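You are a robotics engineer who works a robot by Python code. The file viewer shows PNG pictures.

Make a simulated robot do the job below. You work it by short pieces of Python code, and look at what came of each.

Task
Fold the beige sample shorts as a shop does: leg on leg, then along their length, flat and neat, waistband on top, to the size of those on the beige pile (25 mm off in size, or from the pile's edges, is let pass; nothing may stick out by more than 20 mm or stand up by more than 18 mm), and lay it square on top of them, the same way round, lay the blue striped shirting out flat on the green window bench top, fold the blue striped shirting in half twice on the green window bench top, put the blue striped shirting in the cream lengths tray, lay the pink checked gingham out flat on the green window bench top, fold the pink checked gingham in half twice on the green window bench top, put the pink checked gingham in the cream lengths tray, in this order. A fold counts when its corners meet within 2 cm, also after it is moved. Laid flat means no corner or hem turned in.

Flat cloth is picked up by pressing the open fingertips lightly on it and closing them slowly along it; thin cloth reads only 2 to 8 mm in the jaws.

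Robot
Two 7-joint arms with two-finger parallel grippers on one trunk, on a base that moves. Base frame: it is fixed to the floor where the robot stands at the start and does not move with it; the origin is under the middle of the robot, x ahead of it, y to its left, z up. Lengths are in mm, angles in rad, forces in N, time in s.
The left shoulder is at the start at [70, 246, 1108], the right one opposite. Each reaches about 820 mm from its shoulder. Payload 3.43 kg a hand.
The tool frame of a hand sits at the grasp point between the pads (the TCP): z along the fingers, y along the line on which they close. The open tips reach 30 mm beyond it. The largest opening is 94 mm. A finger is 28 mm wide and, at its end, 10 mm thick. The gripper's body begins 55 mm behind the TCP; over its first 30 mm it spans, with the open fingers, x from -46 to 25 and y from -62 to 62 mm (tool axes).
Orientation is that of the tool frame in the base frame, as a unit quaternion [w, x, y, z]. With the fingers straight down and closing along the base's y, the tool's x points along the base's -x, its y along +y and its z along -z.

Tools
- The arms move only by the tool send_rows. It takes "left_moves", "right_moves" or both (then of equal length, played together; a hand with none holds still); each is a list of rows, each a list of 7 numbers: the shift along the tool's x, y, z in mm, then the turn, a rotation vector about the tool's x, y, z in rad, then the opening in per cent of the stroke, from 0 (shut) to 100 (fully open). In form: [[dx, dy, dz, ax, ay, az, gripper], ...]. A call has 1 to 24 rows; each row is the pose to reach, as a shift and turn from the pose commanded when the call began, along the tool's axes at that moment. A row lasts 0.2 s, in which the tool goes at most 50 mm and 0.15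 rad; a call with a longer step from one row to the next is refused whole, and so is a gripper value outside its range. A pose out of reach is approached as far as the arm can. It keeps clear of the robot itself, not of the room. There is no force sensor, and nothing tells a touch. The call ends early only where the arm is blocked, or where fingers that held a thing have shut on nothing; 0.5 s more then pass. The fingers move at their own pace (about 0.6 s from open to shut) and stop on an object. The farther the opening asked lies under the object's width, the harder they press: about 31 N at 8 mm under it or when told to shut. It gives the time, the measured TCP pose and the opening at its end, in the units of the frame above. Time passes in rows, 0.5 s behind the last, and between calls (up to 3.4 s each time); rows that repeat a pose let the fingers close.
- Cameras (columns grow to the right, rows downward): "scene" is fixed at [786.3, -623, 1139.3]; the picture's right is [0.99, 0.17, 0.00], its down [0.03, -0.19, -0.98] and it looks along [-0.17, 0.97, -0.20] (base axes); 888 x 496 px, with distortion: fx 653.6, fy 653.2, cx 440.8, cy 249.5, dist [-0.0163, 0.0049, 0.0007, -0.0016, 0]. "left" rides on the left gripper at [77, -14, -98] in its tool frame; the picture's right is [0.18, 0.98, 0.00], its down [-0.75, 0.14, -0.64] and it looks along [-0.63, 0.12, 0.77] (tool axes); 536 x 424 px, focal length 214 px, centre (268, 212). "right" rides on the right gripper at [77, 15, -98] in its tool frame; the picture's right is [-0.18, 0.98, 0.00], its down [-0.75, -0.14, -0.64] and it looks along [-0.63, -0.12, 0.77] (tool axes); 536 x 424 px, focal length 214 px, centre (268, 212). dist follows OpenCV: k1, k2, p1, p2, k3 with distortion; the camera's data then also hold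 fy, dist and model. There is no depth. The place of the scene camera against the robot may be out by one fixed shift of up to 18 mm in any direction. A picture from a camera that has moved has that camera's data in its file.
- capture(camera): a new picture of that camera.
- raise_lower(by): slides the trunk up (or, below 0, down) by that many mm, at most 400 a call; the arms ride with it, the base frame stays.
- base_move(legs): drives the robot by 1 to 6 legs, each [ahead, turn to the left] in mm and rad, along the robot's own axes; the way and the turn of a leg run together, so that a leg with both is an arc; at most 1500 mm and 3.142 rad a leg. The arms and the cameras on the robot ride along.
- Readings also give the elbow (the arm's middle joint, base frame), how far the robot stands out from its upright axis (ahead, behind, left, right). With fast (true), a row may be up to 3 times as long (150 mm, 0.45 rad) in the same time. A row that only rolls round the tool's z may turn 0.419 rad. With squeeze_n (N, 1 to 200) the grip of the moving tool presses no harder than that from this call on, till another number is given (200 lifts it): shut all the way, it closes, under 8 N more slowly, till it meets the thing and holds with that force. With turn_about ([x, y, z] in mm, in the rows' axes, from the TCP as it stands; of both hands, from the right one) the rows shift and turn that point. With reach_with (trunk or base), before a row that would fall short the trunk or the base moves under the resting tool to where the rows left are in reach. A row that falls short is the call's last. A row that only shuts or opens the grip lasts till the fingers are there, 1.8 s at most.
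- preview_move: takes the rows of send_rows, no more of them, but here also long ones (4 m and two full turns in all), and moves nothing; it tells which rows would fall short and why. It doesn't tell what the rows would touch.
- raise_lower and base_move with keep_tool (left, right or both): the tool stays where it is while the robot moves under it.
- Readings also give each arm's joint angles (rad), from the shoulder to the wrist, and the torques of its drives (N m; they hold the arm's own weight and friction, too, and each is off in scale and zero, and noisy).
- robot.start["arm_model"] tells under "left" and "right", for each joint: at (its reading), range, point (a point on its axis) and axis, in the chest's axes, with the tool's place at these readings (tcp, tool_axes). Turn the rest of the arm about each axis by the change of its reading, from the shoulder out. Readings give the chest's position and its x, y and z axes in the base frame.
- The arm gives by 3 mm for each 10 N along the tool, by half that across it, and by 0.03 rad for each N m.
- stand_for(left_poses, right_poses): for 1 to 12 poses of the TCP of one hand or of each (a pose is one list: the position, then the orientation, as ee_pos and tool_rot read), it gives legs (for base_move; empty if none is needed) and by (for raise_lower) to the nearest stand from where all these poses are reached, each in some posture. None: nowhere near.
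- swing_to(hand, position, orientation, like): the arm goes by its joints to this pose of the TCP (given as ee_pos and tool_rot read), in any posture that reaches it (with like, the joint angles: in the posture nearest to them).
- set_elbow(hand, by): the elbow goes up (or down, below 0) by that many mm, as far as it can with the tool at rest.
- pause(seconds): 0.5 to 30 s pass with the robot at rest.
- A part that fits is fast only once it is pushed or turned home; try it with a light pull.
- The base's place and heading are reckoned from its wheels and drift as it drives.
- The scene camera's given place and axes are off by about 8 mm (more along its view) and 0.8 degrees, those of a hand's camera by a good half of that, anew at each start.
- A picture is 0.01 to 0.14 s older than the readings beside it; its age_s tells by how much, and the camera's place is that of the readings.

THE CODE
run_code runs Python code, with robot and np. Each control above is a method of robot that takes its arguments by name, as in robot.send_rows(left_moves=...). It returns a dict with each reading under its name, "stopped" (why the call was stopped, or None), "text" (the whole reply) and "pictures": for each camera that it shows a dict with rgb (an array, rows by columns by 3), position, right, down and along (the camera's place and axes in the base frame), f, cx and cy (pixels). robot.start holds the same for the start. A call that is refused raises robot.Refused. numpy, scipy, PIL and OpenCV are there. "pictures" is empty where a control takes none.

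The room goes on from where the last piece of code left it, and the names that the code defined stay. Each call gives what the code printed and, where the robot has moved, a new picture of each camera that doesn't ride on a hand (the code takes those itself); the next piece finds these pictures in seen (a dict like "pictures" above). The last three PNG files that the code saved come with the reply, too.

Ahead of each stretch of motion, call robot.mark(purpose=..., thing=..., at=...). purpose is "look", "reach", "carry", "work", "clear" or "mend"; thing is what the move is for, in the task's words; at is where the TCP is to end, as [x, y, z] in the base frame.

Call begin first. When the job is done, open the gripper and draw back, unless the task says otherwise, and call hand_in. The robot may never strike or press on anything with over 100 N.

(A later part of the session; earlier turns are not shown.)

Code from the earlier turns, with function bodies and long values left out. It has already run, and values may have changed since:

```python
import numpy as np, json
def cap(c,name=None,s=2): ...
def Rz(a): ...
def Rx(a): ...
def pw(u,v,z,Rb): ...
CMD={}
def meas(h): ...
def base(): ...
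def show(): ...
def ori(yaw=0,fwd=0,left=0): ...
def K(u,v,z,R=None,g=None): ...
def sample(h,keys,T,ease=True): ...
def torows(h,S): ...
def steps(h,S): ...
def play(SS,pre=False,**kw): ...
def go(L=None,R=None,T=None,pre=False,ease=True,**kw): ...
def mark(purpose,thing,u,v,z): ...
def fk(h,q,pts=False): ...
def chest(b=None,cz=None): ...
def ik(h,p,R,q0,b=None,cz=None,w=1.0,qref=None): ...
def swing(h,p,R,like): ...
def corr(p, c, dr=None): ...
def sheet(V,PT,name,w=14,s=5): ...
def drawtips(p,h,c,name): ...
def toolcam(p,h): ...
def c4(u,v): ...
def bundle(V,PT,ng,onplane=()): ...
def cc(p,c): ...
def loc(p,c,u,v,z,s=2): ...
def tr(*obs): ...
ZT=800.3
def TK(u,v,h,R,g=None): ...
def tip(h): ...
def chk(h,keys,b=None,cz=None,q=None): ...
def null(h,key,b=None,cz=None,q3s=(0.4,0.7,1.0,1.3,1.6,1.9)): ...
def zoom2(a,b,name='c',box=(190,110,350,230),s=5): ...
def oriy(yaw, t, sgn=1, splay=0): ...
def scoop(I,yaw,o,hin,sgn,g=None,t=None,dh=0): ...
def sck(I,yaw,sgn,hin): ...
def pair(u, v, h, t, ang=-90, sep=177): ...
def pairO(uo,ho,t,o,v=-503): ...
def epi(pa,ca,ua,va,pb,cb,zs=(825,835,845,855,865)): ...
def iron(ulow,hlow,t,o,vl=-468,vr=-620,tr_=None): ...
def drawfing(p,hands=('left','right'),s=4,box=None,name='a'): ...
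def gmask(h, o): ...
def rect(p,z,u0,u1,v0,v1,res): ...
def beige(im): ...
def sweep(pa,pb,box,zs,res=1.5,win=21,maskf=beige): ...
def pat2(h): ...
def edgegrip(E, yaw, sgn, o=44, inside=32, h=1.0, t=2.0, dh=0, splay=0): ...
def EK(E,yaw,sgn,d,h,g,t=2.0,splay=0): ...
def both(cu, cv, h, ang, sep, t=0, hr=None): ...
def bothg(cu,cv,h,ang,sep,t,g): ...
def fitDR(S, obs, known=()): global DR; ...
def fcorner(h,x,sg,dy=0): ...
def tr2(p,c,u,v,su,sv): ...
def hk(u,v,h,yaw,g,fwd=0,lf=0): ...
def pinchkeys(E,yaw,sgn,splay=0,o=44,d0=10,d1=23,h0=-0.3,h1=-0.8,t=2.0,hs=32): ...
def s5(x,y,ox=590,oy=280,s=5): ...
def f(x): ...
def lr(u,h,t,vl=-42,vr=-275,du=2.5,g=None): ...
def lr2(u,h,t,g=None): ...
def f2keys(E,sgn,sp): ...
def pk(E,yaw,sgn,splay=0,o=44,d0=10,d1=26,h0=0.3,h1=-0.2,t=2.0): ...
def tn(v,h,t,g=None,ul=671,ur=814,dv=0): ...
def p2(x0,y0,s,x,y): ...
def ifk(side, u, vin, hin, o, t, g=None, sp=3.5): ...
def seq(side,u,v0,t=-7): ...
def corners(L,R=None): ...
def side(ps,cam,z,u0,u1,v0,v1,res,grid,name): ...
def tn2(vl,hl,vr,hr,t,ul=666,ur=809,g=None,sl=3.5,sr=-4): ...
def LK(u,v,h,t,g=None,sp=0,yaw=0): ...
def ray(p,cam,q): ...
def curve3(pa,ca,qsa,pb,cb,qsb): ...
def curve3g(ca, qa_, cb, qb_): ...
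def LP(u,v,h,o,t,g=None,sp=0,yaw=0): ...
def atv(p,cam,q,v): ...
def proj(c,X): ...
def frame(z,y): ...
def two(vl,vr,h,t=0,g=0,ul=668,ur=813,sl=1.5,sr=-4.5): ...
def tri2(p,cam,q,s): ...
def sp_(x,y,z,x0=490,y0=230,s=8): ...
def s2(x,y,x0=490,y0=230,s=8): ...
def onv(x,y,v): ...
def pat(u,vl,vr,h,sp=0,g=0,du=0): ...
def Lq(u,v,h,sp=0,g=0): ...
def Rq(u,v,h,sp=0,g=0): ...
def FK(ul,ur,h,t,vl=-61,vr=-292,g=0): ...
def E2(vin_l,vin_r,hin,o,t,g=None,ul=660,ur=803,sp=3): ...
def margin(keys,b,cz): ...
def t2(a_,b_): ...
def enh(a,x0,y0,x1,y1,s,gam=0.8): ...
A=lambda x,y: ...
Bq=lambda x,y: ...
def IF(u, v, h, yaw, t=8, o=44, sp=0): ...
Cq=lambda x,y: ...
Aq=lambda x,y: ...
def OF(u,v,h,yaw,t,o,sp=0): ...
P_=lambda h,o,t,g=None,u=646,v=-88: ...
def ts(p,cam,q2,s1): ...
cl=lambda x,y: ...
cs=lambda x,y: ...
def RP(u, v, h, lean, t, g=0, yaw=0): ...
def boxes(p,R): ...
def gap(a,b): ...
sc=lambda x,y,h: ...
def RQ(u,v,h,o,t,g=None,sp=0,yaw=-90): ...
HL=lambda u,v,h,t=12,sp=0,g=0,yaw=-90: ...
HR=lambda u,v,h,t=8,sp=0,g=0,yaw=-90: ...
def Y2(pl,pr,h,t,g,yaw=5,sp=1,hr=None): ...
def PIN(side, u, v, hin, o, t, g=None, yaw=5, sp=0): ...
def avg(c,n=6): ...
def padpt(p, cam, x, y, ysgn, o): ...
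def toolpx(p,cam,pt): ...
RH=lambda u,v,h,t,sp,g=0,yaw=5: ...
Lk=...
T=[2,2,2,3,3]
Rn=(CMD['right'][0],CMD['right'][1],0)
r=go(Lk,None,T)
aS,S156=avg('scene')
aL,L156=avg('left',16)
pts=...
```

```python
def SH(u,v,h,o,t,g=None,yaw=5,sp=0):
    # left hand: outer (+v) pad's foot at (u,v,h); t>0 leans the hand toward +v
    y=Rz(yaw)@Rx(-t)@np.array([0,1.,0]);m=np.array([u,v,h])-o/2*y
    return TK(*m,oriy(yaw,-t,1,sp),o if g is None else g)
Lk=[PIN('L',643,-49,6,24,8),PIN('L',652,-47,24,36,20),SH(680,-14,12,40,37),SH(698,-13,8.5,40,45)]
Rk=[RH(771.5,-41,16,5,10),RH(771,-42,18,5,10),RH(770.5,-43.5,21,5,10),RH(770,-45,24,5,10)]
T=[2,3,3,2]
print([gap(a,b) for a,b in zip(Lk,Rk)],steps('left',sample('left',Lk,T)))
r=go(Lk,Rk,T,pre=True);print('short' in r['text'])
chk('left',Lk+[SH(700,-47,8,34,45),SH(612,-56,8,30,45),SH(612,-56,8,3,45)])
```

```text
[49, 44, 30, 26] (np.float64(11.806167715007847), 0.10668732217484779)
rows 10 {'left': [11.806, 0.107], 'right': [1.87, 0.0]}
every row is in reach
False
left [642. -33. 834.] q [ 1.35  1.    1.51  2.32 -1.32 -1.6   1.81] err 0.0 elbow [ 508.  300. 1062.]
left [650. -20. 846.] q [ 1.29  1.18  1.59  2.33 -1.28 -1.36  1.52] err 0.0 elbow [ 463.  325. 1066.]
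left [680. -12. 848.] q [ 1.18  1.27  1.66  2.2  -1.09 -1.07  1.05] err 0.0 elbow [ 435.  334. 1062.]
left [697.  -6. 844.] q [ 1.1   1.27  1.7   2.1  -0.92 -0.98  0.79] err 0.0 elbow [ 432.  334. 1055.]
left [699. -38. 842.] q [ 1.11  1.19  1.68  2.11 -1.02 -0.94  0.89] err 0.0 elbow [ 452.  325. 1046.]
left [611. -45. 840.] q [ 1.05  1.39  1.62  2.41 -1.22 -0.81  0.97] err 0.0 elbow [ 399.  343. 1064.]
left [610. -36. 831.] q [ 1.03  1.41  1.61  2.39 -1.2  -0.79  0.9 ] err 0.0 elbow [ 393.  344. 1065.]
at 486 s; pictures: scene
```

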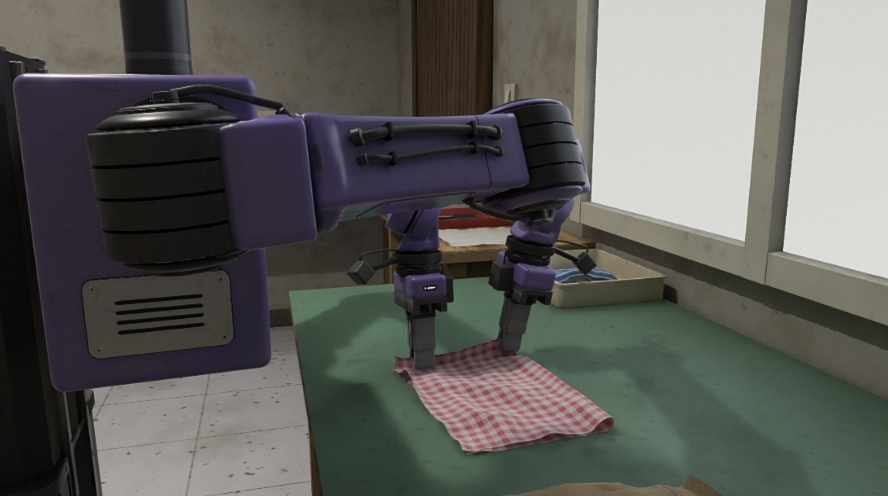

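```python
Lk=[PIN('L',643,-49,6,24,8),PIN('L',652,-47,25,38,20),SH(676,-14,12,46,37),SH(690,-15,8.5,48,45)]
print([gap(a,b) for a,b in zip(Lk,Rk)],gap(SH(690,-47,8,44,45),Rk[-1]),steps('left',sample('left',Lk,T)))
r=go(Lk,Rk,T,pre=True)
if 'short' not in r['text']:
    mark('mend','pink checked gingham',690,-11,ZT+47)
    r=go(Lk,Rk,T);print(r['stopped'],tip('left'),tip('right'))
aL,L157=avg('left',10);aS,S157=avg('scene')
enh(aL,120,60,340,280,5,0.7).save('a.png');enh(aS,380,310,540,405,8).save('b.png')
```

```text
[49, 44, 34, 27] 22 (np.float64(10.303153544957725), 0.10668732217484779)
rows 10 {'left': [10.303, 0.107], 'right': [1.87, 0.0]}
every row is in reach
rows 10 {'left': [10.303, 0.107], 'right': [1.87, 0.0]}
t 488.4 stopped None base [ 301.1 -192.5    4.7] chest z 1103.4
left [690.  -10.2 846.6] err [ 0.4  0.5 -0.4] rot err [ 0.2 -0.  -0.1] open 47.5 q [1.1, 1.28, 1.7, 2.13, -0.94, -0.97, 0.82] elbow [ 428.  334. 1057.]
right [776.2 -46.7 853.2] err [ 0.7  0.4 -0.5] rot err [-0.2  0.  -0.1] open 2.4 q [1.66, -0.09, 1.24, 1.09, -0.67, -1.57, -1.6] elbow [ 672. -355. 1118.]
None [691.9 -31.3  25. ] [770.7 -44.7  23.5]
at 488 s; pictures: scene, a.png, b.png
```

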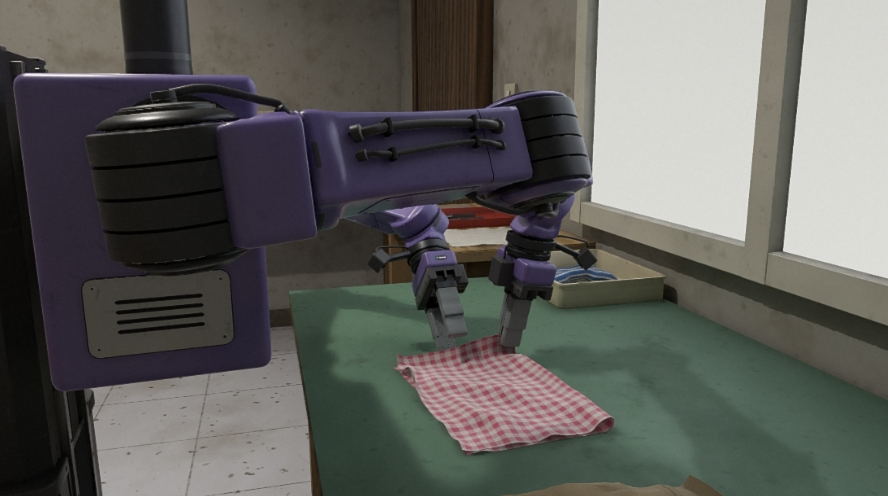

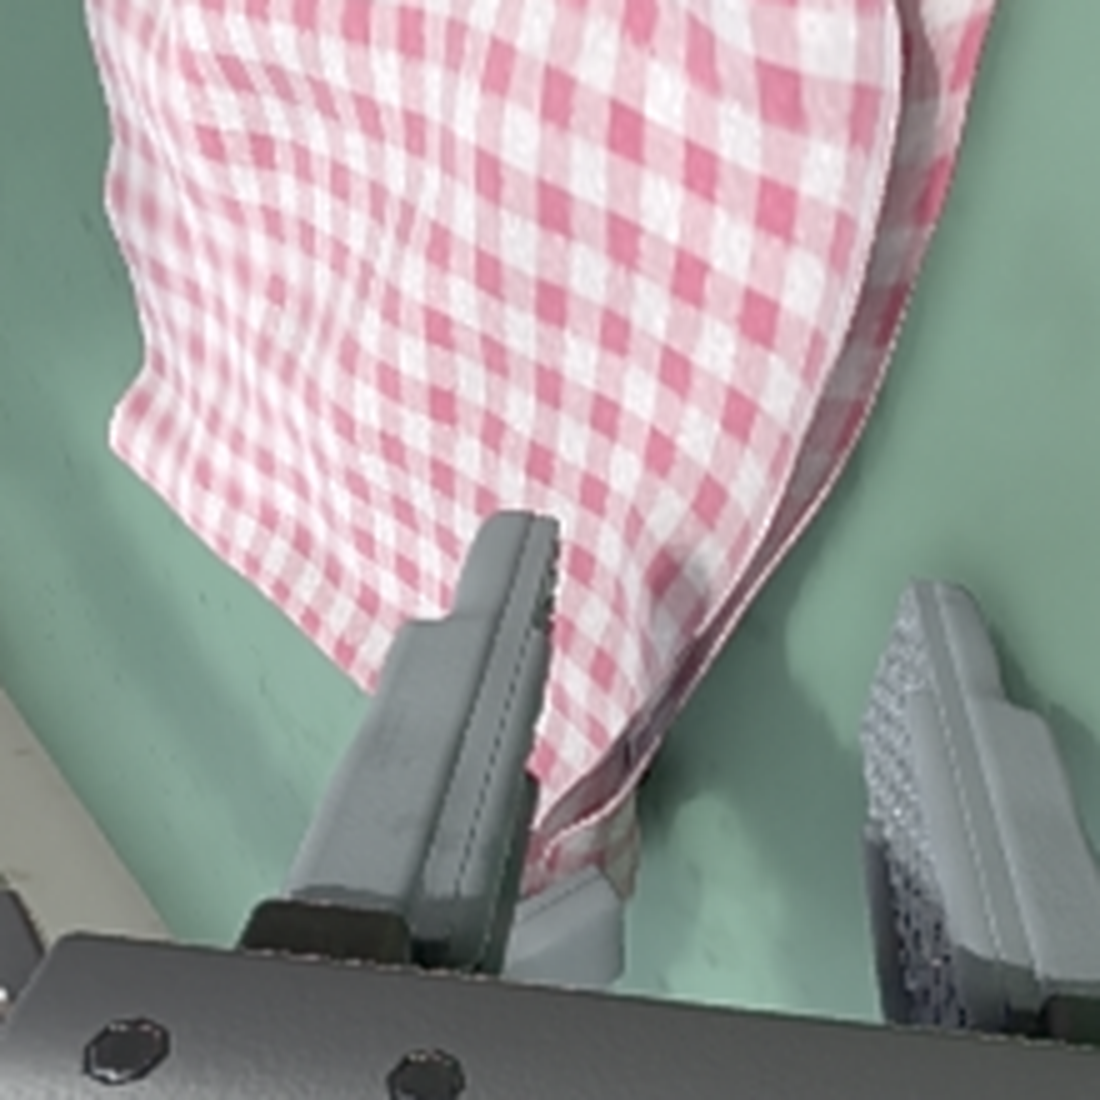

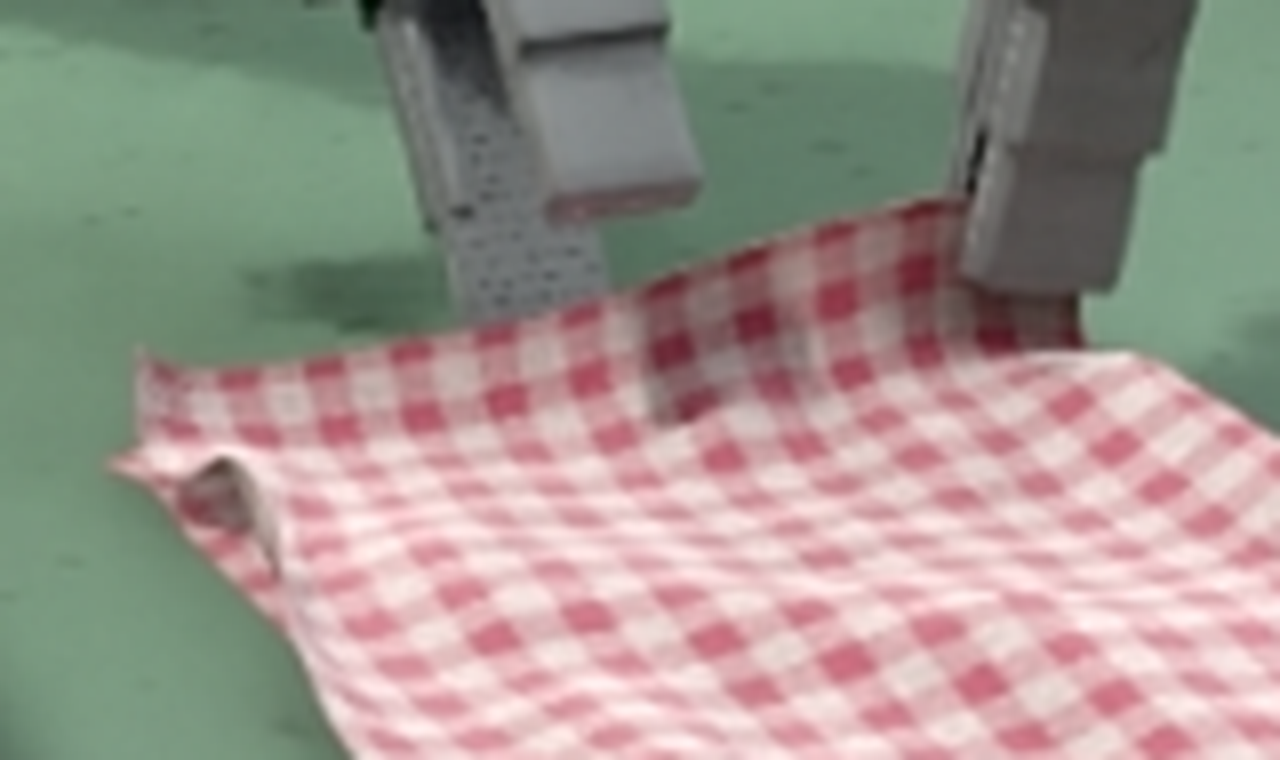

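```python
enh(aL,220,0,380,240,5,0.7).save('a.png')
La=[(880,120),(846,250),(815,370),(790,455),(757,530),(715,612)]
Sb=[(238,368),(325,358),(410,343),(495,326),(580,305),(665,277)]
for a,b in zip(La,Sb):
    q=p2(120,60,5,*a);print('top',ts(L157,'left',q,(380+b[0]/8-.5,310+b[1]/8-.5)))
for a in [(978,50),(948,190),(902,320),(860,430),(803,520),(750,600),(700,680)]:
    print(a,[tuple(float(x) for x in loc(L157,'left',*p2(120,60,5,*a),ZT+h)[:2]) for h in(1,6,12,18,24)])
```

```text
top (array([625.8, -36.3,  17.9]), [0.3, 0.3])
top (array([640.7, -36. ,  17.8]), [0.8, 0.8])
top (array([655.8, -35.2,  18.3]), [1.6, 1.6])
top (array([669.9, -35.5,  18.9]), [3.7, 3.7])
top (array([684.1, -36.9,  20.5]), [5.6, 5.6])
top (array([699.4, -38.2,  23.8]), [6.4, 6.4])
(978, 50) [(619.2, -38.2), (618.4, -34.9), (617.5, -31.0), (616.6, -27.1), (615.7, -23.2)]
(948, 190) [(633.5, -35.7), (632.2, -32.6), (630.6, -28.8), (629.0, -25.0), (627.4, -21.2)]
(902, 320) [(649.9, -35.8), (648.0, -32.6), (645.6, -28.8), (643.2, -25.0), (640.9, -21.3)]
(860, 430) [(666.4, -36.3), (663.8, -33.1), (660.6, -29.3), (657.5, -25.5), (654.3, -21.7)]
(803, 520) [(684.4, -40.8), (681.1, -37.4), (677.1, -33.4), (673.1, -29.4), (669.0, -25.4)]
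(750, 600) [(703.7, -46.0), (699.6, -42.4), (694.7, -38.2), (689.7, -33.9), (684.8, -29.6)]
(700, 680) [(726.2, -51.5), (721.2, -47.8), (715.2, -43.2), (709.2, -38.7), (703.2, -34.2)]
at 488 s; pictures: a.png
```

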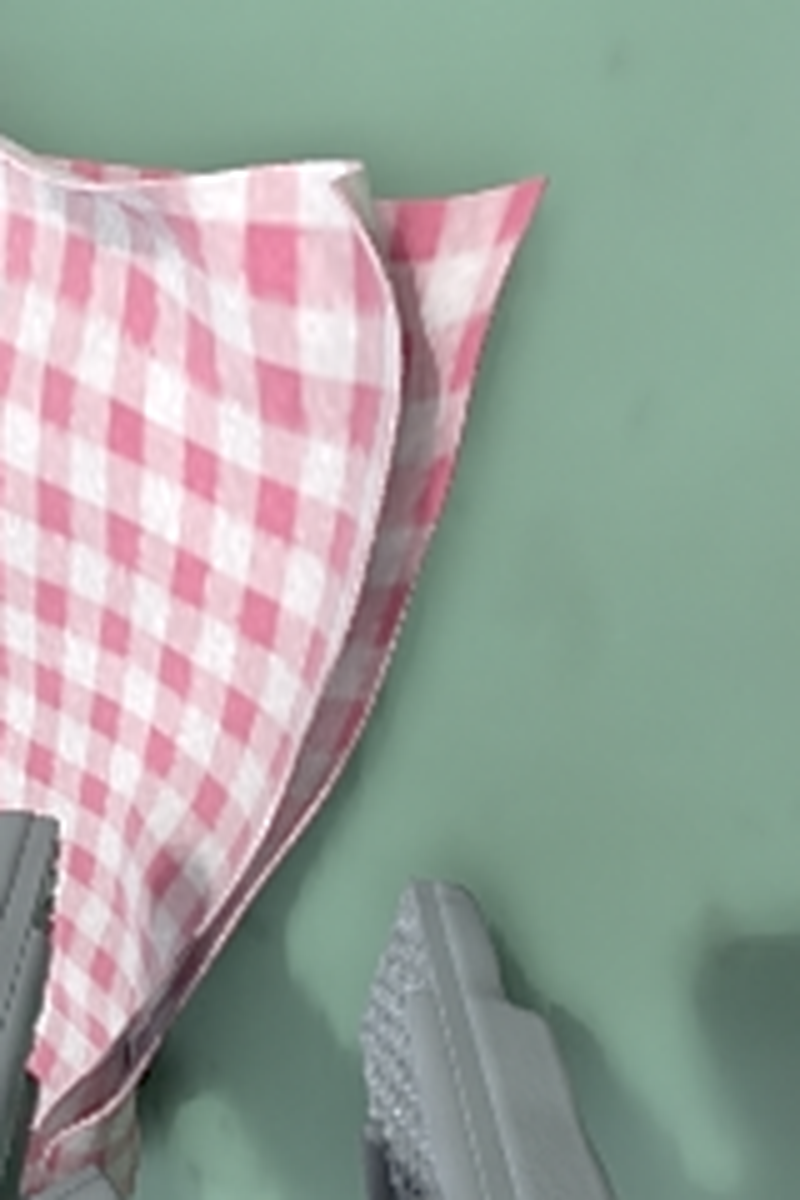

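```python
print('NL',ts(L157,'left',p2(220,0,5,548,176),(380+106/8-.5,310+464/8-.5)),'FL',ts(L157,'left',p2(220,0,5,333,180),(380+140/8-.5,310+343/8-.5)))
Lk=[SH(699,-28,8.6,46,45,sp=5),SH(700,-51,8.6,44,45,sp=5),SH(680,-54,8.4,44,45,sp=4),SH(650,-56,8.2,44,45,sp=2)]
Rk=[RH(770,-47,28,5,10),RH(770,-48,30,5,10),RH(770,-48,30,5,10),RH(770,-48,30,5,10)]
T=[2,3,2,3]
print([gap(a,b) for a,b in zip(Lk,Rk)],steps('left',sample('left',Lk,T)))
r=go(Lk,Rk,T,pre=True)
if 'short' not in r['text'] and min(gap(a,b) for a,b in zip(Lk,Rk))>14:
    mark('mend','pink checked gingham',650,-50,ZT+45)
    r=go(Lk,Rk,T);print(r['stopped'],tip('left'),tip('right'))
aL,L158=avg('left',10);aS,S158=avg('scene')
enh(aL,190,60,360,270,5,0.7).save('a.png');enh(aS,380,310,540,405,8).save('b.png')
```

```text
NL (array([602.1, -36. ,   2.2]), [0.8, 0.8]) FL (array([607.3, -43. ,  26.9]), [0.6, 0.6])
[24, 21, 37, 55] (np.float64(12.216399488286708), 0.05017803742701368)
rows 10 {'left': [12.216, 0.05], 'right': [2.282, 0.0]}
every row is in reach
rows 10 {'left': [12.216, 0.05], 'right': [2.282, 0.0]}
t 490.9 stopped None base [ 301.1 -192.5    4.7] chest z 1103.4
left [648.8 -50.5 845. ] err [ 0.3  0.  -0.3] rot err [ 0.1 -0.   0.1] open 44.3 q [1.13, 1.3, 1.6, 2.32, -1.21, -0.82, 1.01] elbow [ 424.  335. 1058.]
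right [775.9 -49.6 859.2] err [ 0.5  0.5 -0.5] rot err [-0.2  0.  -0.1] open 2.4 q [1.67, -0.08, 1.24, 1.11, -0.66, -1.58, -1.59] elbow [ 673. -359. 1122.]
None [651.7 -71.4  23.5] [770.5 -47.6  29.5]
at 491 s; pictures: scene, a.png, b.png
```

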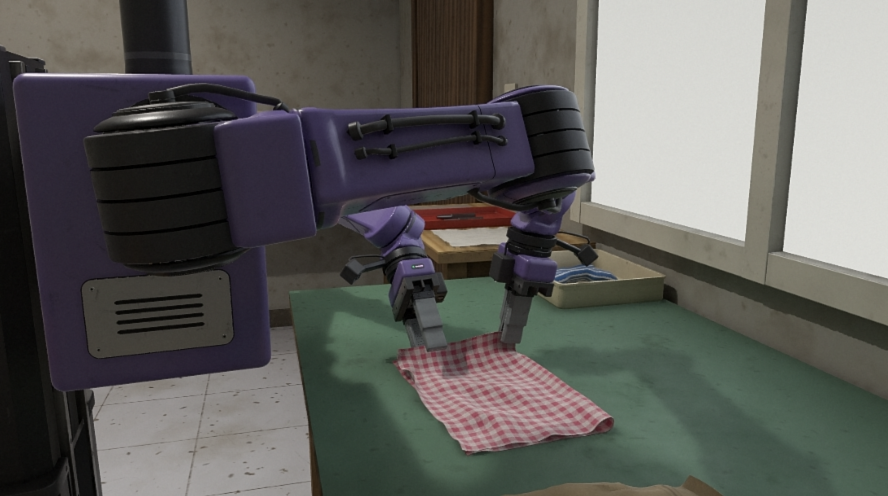

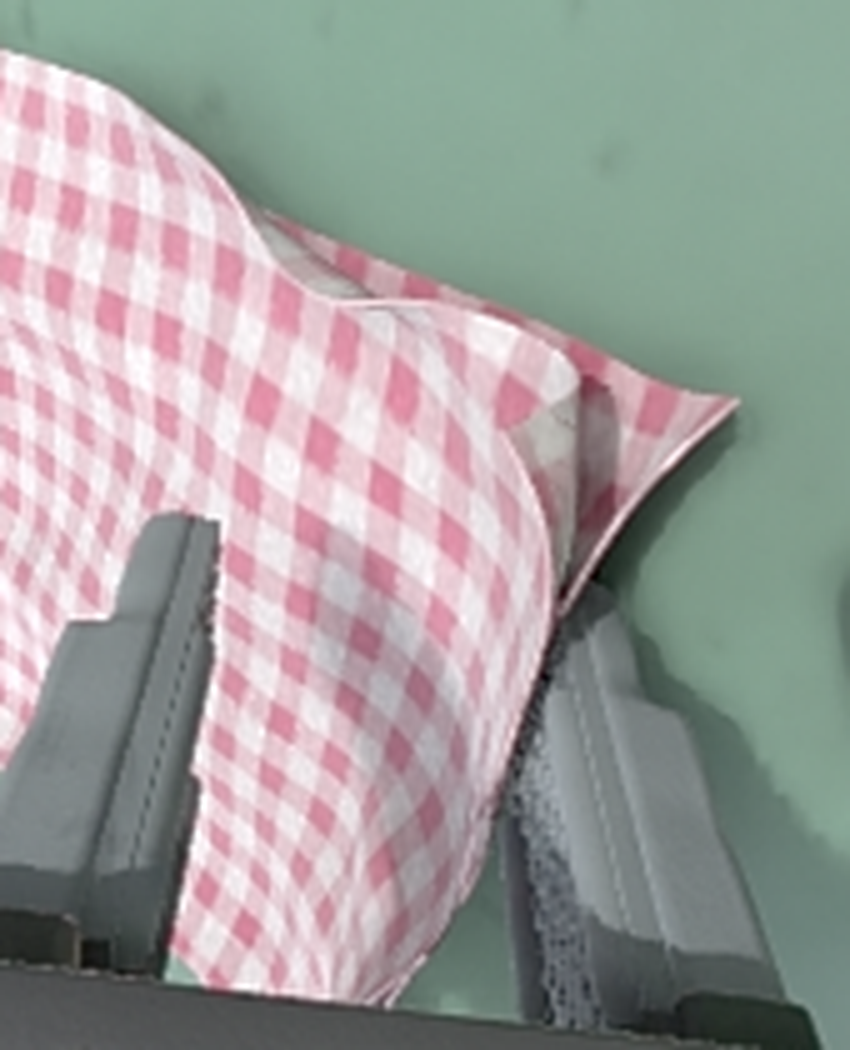

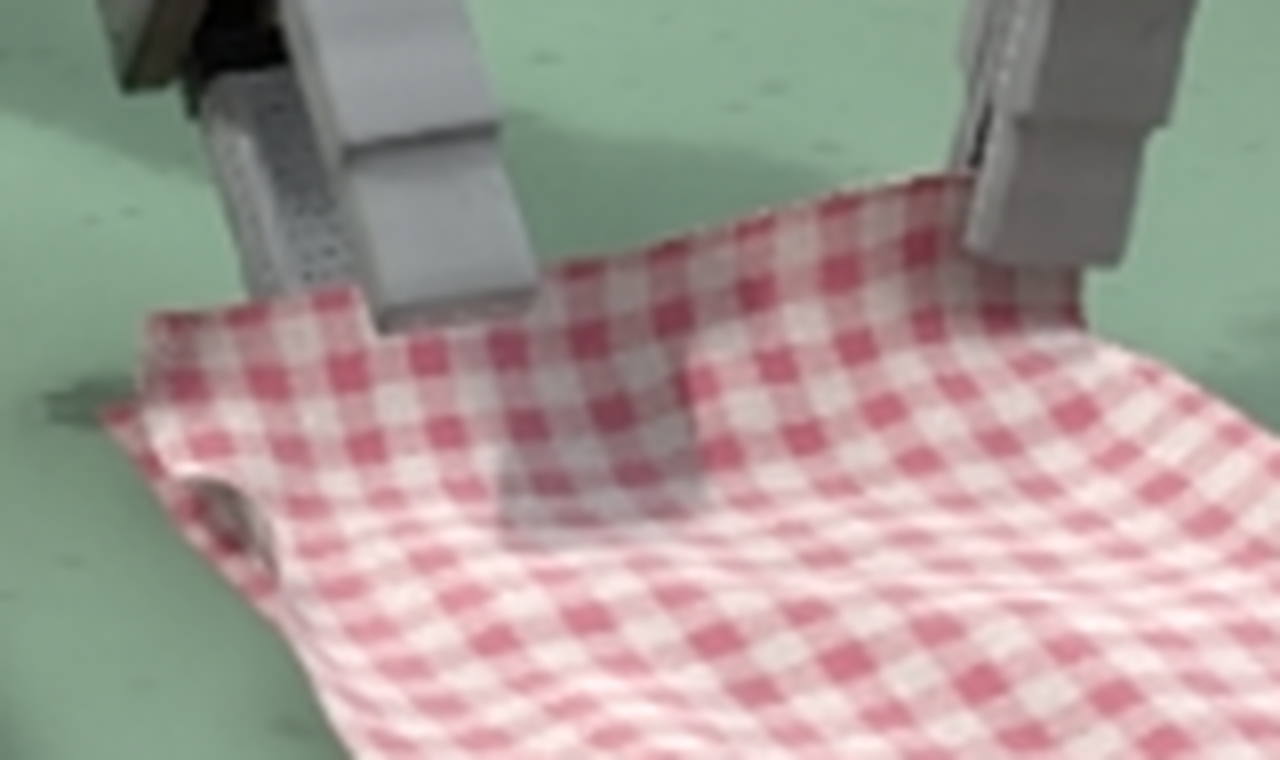

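```python
f=lambda a,b:ts(L158,'left',p2(190,60,5,*a),(380+b[0]/8-.5,310+b[1]/8-.5))
print('NL',f((738,400),(100,413)),'FL',f((497,430),(150,315)))
print('top2',f((543,520),(245,308)),'top3',f((552,620),(335,290)))
print('hem bend',f((578,380),(142,410)))
for a in [(560,612),(600,550),(650,480)]: print(padpt(L158,'left',190+a[0]/5-.5,60+a[1]/5-.5,1,44.3))
enh(aL,275,125,345,225,11,0.7).save('a.png')
```

```text
NL (array([599.6, -42.2,  14.3]), [0.2, 0.2]) FL (array([606.4, -55.2,  36.4]), [0.0, 0.0])
top2 (array([620.2, -50.2,  31.6]), [4.7, 4.7]) top3 (array([635.2, -45.8,  29.7]), [7.7, 7.7])
hem bend (array([604.5, -57.7,  20.3]), [0.4, 0.4])
[13.9 22.1 21.3]
[27.5 22.1 13.7]
[40.6 22.1  5.3]
at 491 s; pictures: a.png
```

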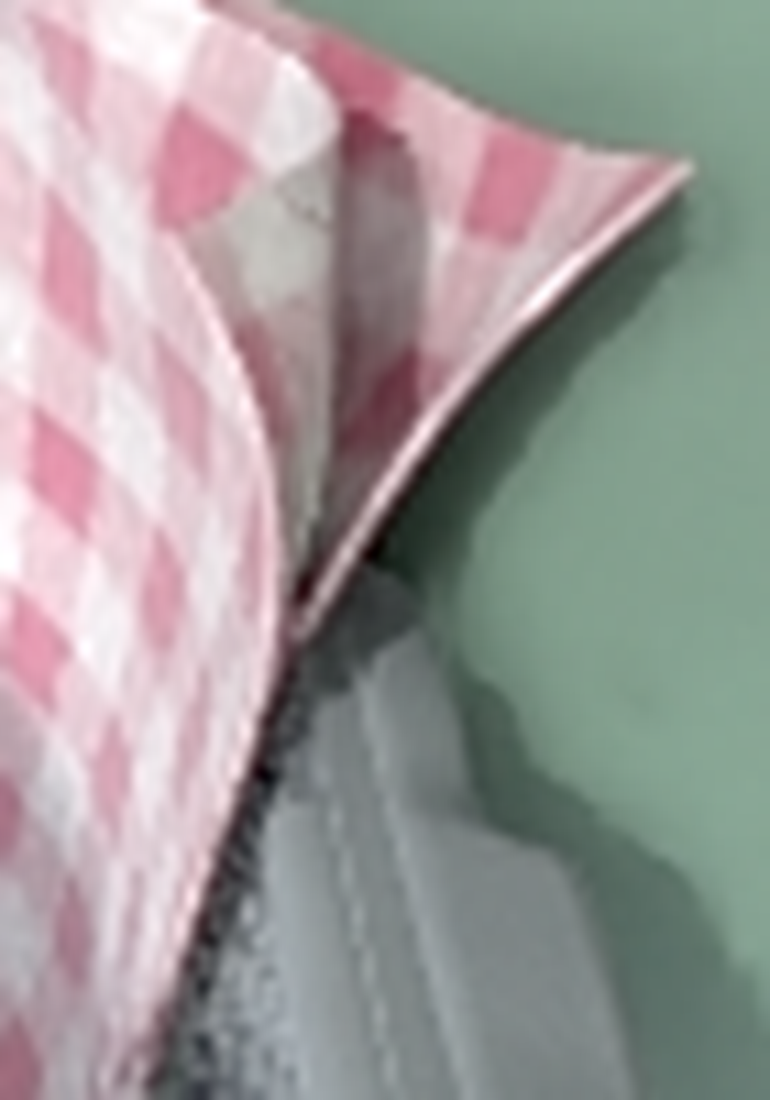

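```python
Lk=[SH(630,-57,8.2,44,45),SH(614,-58.5,8.2,40,44),SH(613.5,-58.5,7.6,24,36),SH(613.5,-58.5,7.2,13,30)]
T=[2,2,3,2]
print(steps('left',sample('left',Lk,T)))
r=go(Lk,None,T,pre=True)
if 'short' not in r['text']:
    mark('reach','pink checked gingham',613,-50,ZT+36)
    r=go(Lk,None,T);print(r['stopped'],tip('left'),tip('right'))
aL,L159=avg('left',10);aS,S159=avg('scene')
enh(aL,200,120,330,240,9,0.7).save('a.png');enh(aS,380,310,540,405,8).save('b.png')
```

```text
(np.float64(10.242765543751268), 0.059492350170573)
rows 9 {'left': [10.243, 0.059]}
every row is in reach
rows 9 {'left': [10.243, 0.059]}
t 493.1 stopped None base [ 301.1 -192.5    4.7] chest z 1103.1
left [613.6 -48.9 836.6] err [ 0.9  0.3 -0.1] rot err [0.1 0.1 0.1] open 13.5 q [1.16, 1.25, 1.6, 2.44, -1.41, -1.12, 1.43] elbow [ 437.  331. 1057.]
right [776.1 -49.6 859.1] err [ 0.7  0.5 -0.6] rot err [-0.2  0.  -0.1] open 2.4 q [1.67, -0.08, 1.24, 1.11, -0.66, -1.58, -1.59] elbow [ 673. -359. 1122.]
None [614.9 -63.8  10.3] [770.7 -47.6  29.4]
at 493 s; pictures: scene, a.png, b.png
```

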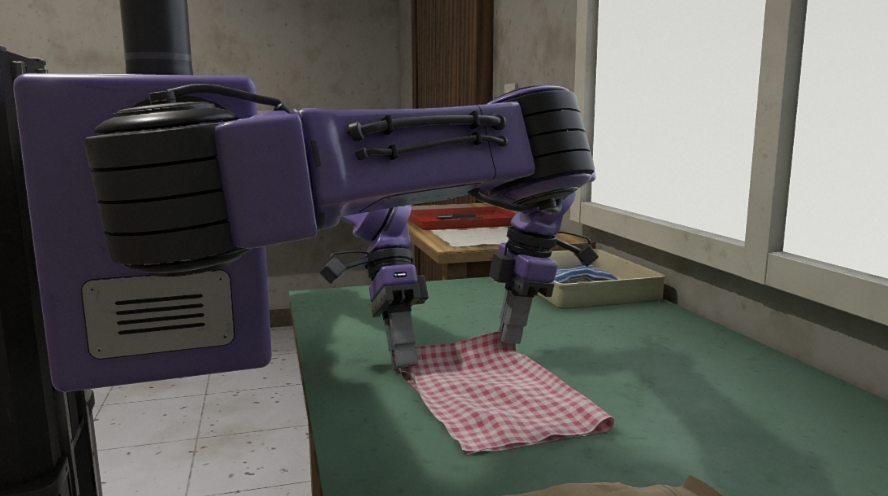

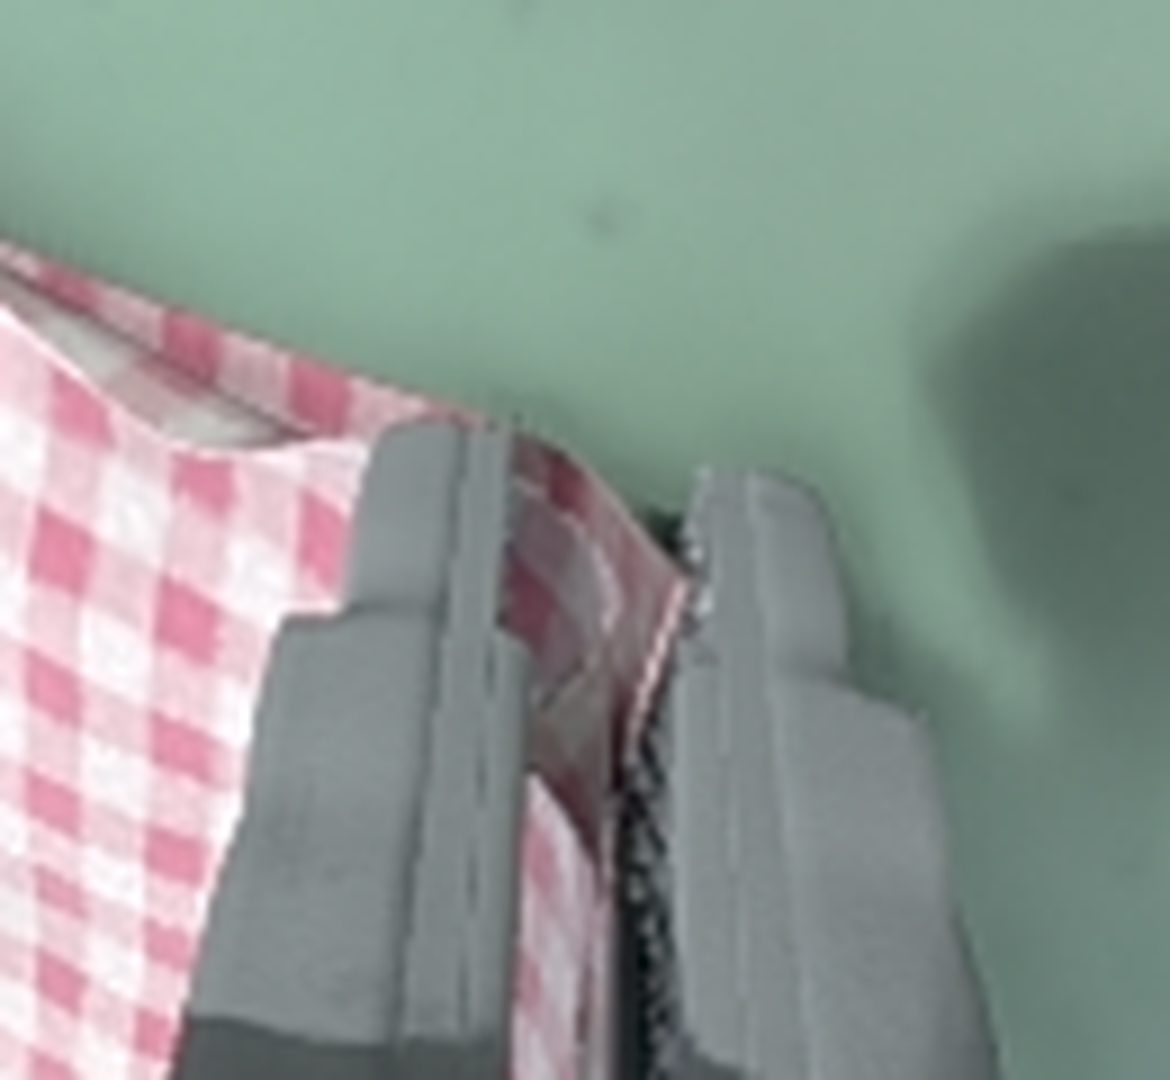

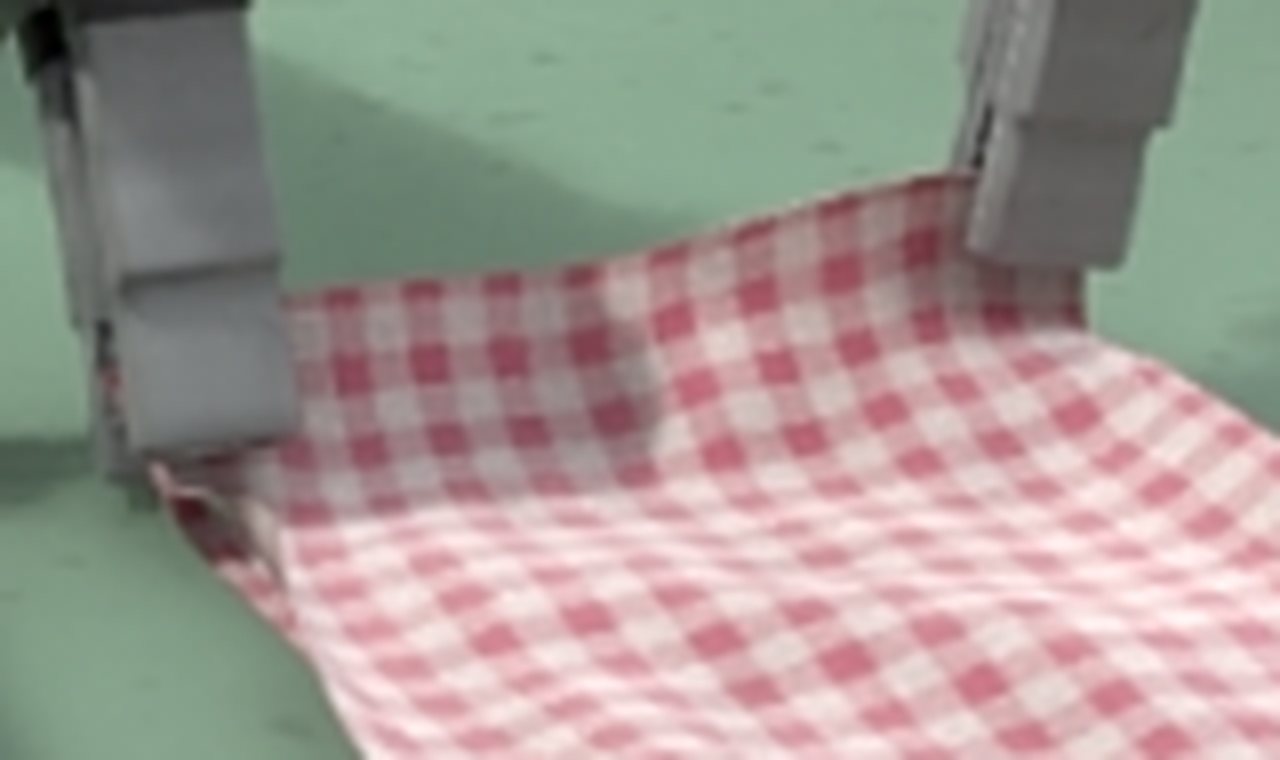

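```python
k=SH(613.5,-64,8.5,2.4,26,g=0)
r=go([k,k],None,[2,2],ease=False);print(r['stopped'],tip('left'),tip('right'))
aL,L160=avg('left',10);aS,S160=avg('scene')
enh(aL,200,120,330,240,9,0.7).save('a.png');enh(aS,380,310,540,405,8).save('b.png')
```

```text
rows 4 {'left': [1.426, 0.035]}
t 494.0 stopped None base [ 301.1 -192.5    4.7] chest z 1103.1
left [613.5 -51.5 836.2] err [ 1.   0.4 -0.1] rot err [ 0.  -0.1  0.2] open 5.9 q [1.2, 1.2, 1.58, 2.44, -1.43, -1.21, 1.54] elbow [ 451.  325. 1055.]
right [776.1 -49.6 859.1] err [ 0.7  0.5 -0.6] rot err [-0.2  0.  -0.1] open 2.4 q [1.67, -0.08, 1.24, 1.11, -0.66, -1.58, -1.59] elbow [ 673. -359. 1122.]
None [614.7 -64.6   8.9] [770.7 -47.6  29.4]
at 495 s; pictures: scene, a.png, b.png
```

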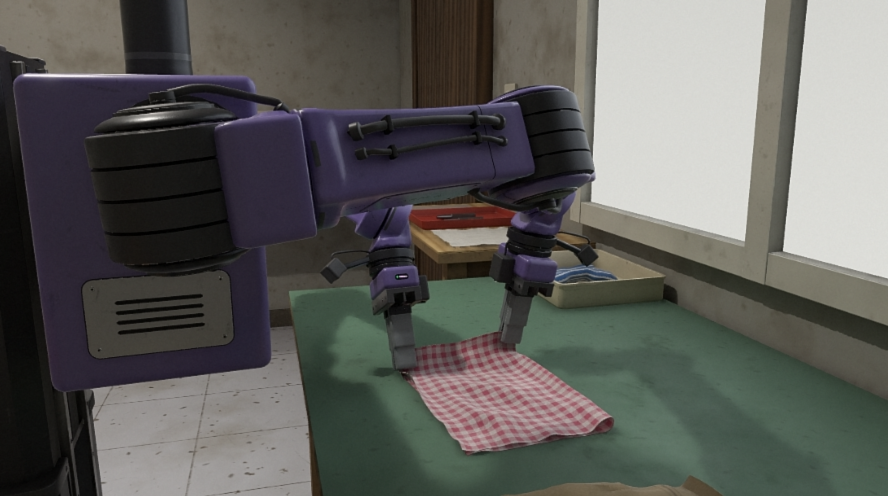

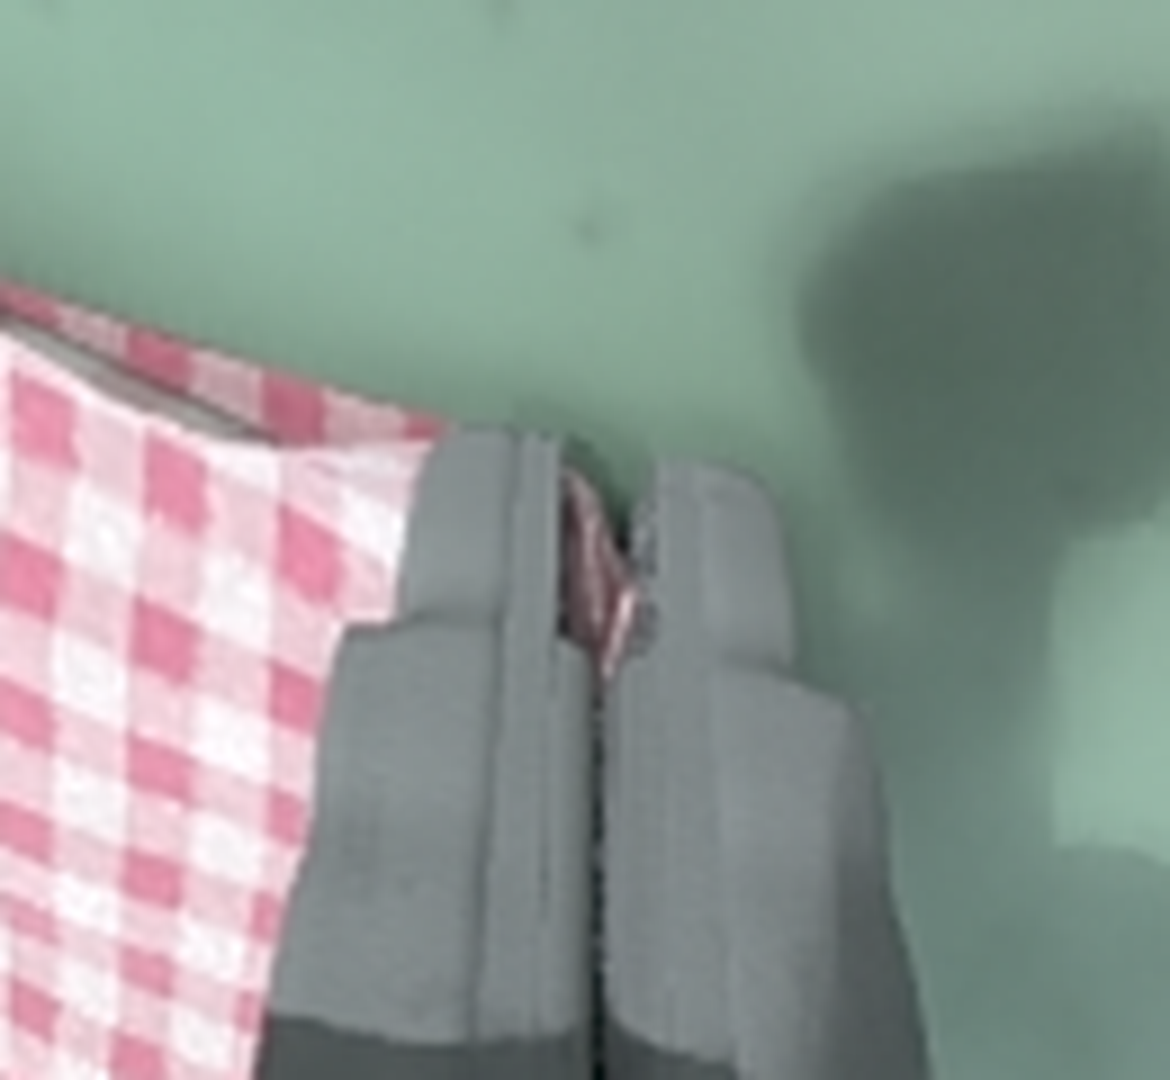

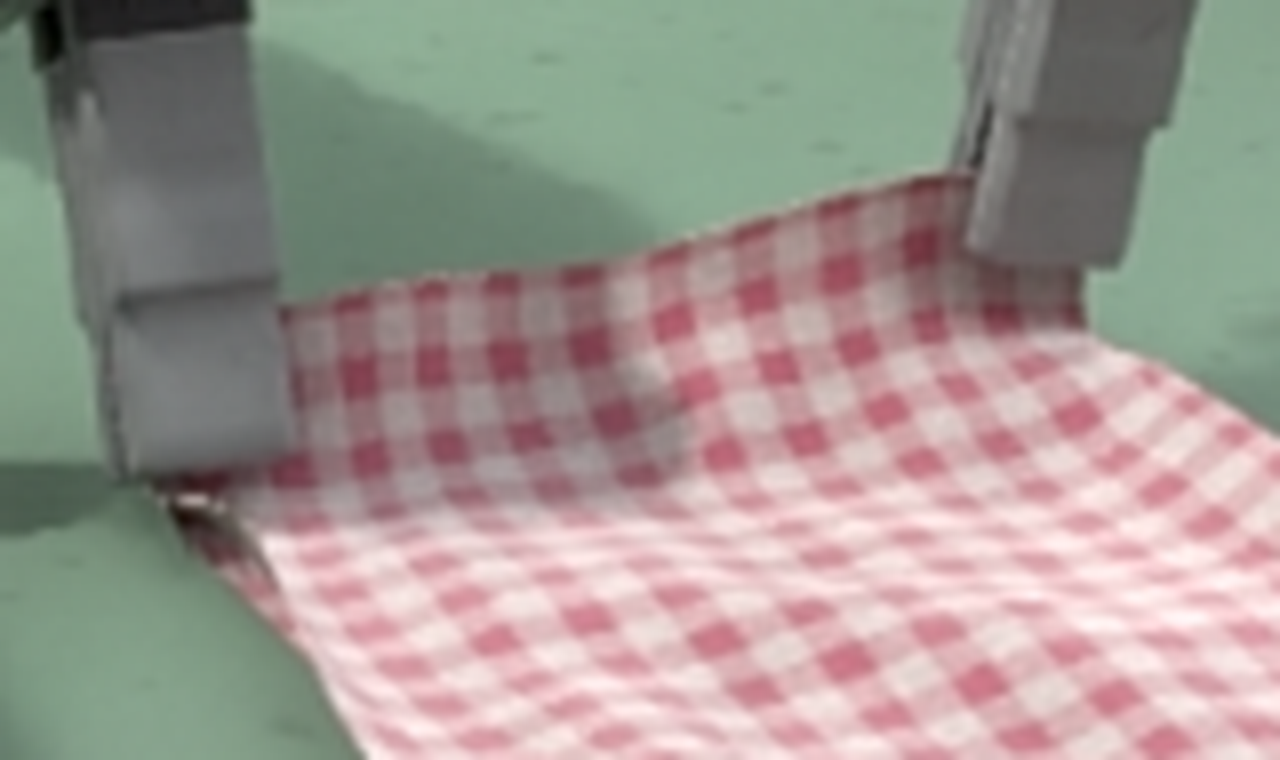

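```python
P,R_=meas('left')
X,res=ts(L159,'left',p2(200,120,9,690,585),(380+112/8-.5,310+378/8-.5));print('NL',X,res)
k=SH(613.5,-58.5,7.2,13,30);Xw=X+[0,0,ZT];print('tool',(k[1].T@(Xw-k[0])).round(1))
for pt in[(14,2.95,30),(14,2.95,8),(14,-2.95,30),(14,-2.95,8),(-14,2.95,30),(-14,2.95,8),(14,2.95,20)]:
    q=toolpx(L160,'left',pt);print(pt,((q+.5-[200,120])*9).round())
aL,L160=avg('left',20);enh(aL,250,160,285,215,20,0.5).save('a.png')
aS,S160=avg('scene',16);enh(aS,385,335,435,385,20,0.6).save('b.png')
```

```text
NL [599.7 -51.9  24.1] [0.3, 0.3]
tool [13.2  4.8 11.5]
(14, 2.95, 30) [661. 459.]
(14, 2.95, 8) [666. 621.]
(14, -2.95, 30) [584. 446.]
(14, -2.95, 8) [579. 607.]
(-14, 2.95, 30) [595. 747.]
(-14, 2.95, 8) [592. 922.]
(14, 2.95, 20) [663. 527.]
at 495 s; pictures: a.png, b.png
```

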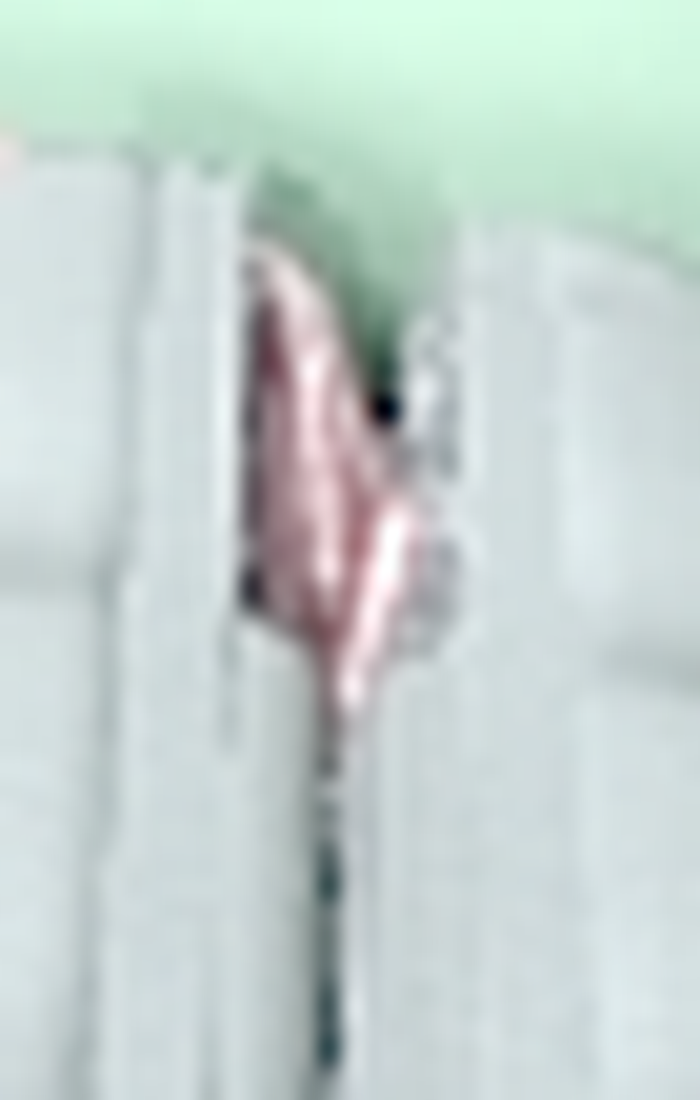

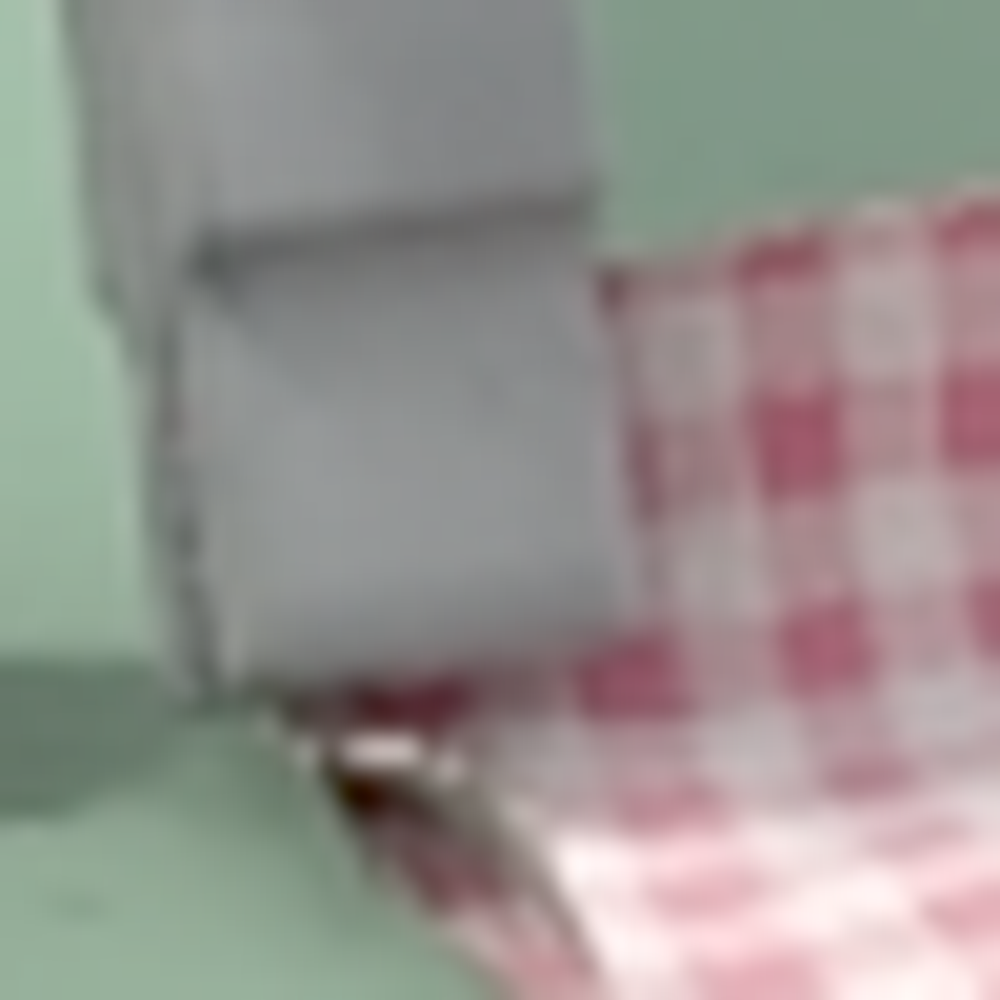

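```python
LM=lambda u,v,h,t,g,sp=0,yaw=5:TK(u,v,h,oriy(yaw,t,1,sp),g)
Lk=[LM(613.5,-63.5,10,-28,13),LM(613,-59,11.3,-36,13),LM(613,-57,11.3,-41,13),LM(613,-57,11.3,-41,13),LM(613,-57,11.3,-41,0),LM(613,-57,11.3,-41,0)]
T=[1,2,1,1,1,1]
r=go(Lk,None,T,pre=True,ease=False)
if 'short' not in r['text']:
    mark('mend','pink checked gingham',611,-37,ZT+34)
    r=go(Lk,None,T,ease=False);print(r['stopped'],tip('left'),tip('right'))
aL,L161=avg('left',12);aS,S161=avg('scene')
enh(aL,200,120,330,240,9,0.7).save('a.png');enh(aS,380,310,540,405,8).save('b.png')
```

```text
rows 7 {'left': [4.36, 0.087]}
every row is in reach
rows 7 {'left': [4.36, 0.087]}
t 497.5 stopped None base [ 301.1 -192.5    4.7] chest z 1103.1
left [612.  -36.7 834. ] err [ 0.7  0.7 -0.2] rot err [ 0.1 -0.1  0. ] open 2.4 q [1.1, 1.38, 1.58, 2.41, -1.27, -0.87, 1.05] elbow [ 400.  341. 1066.]
right [776.1 -49.6 859.1] err [ 0.7  0.5 -0.6] rot err [-0.2  0.  -0.1] open 2.4 q [1.67, -0.08, 1.24, 1.11, -0.66, -1.58, -1.59] elbow [ 673. -359. 1122.]
None [613.8 -56.3  11. ] [770.7 -47.6  29.4]
at 498 s; pictures: scene, a.png, b.png
```

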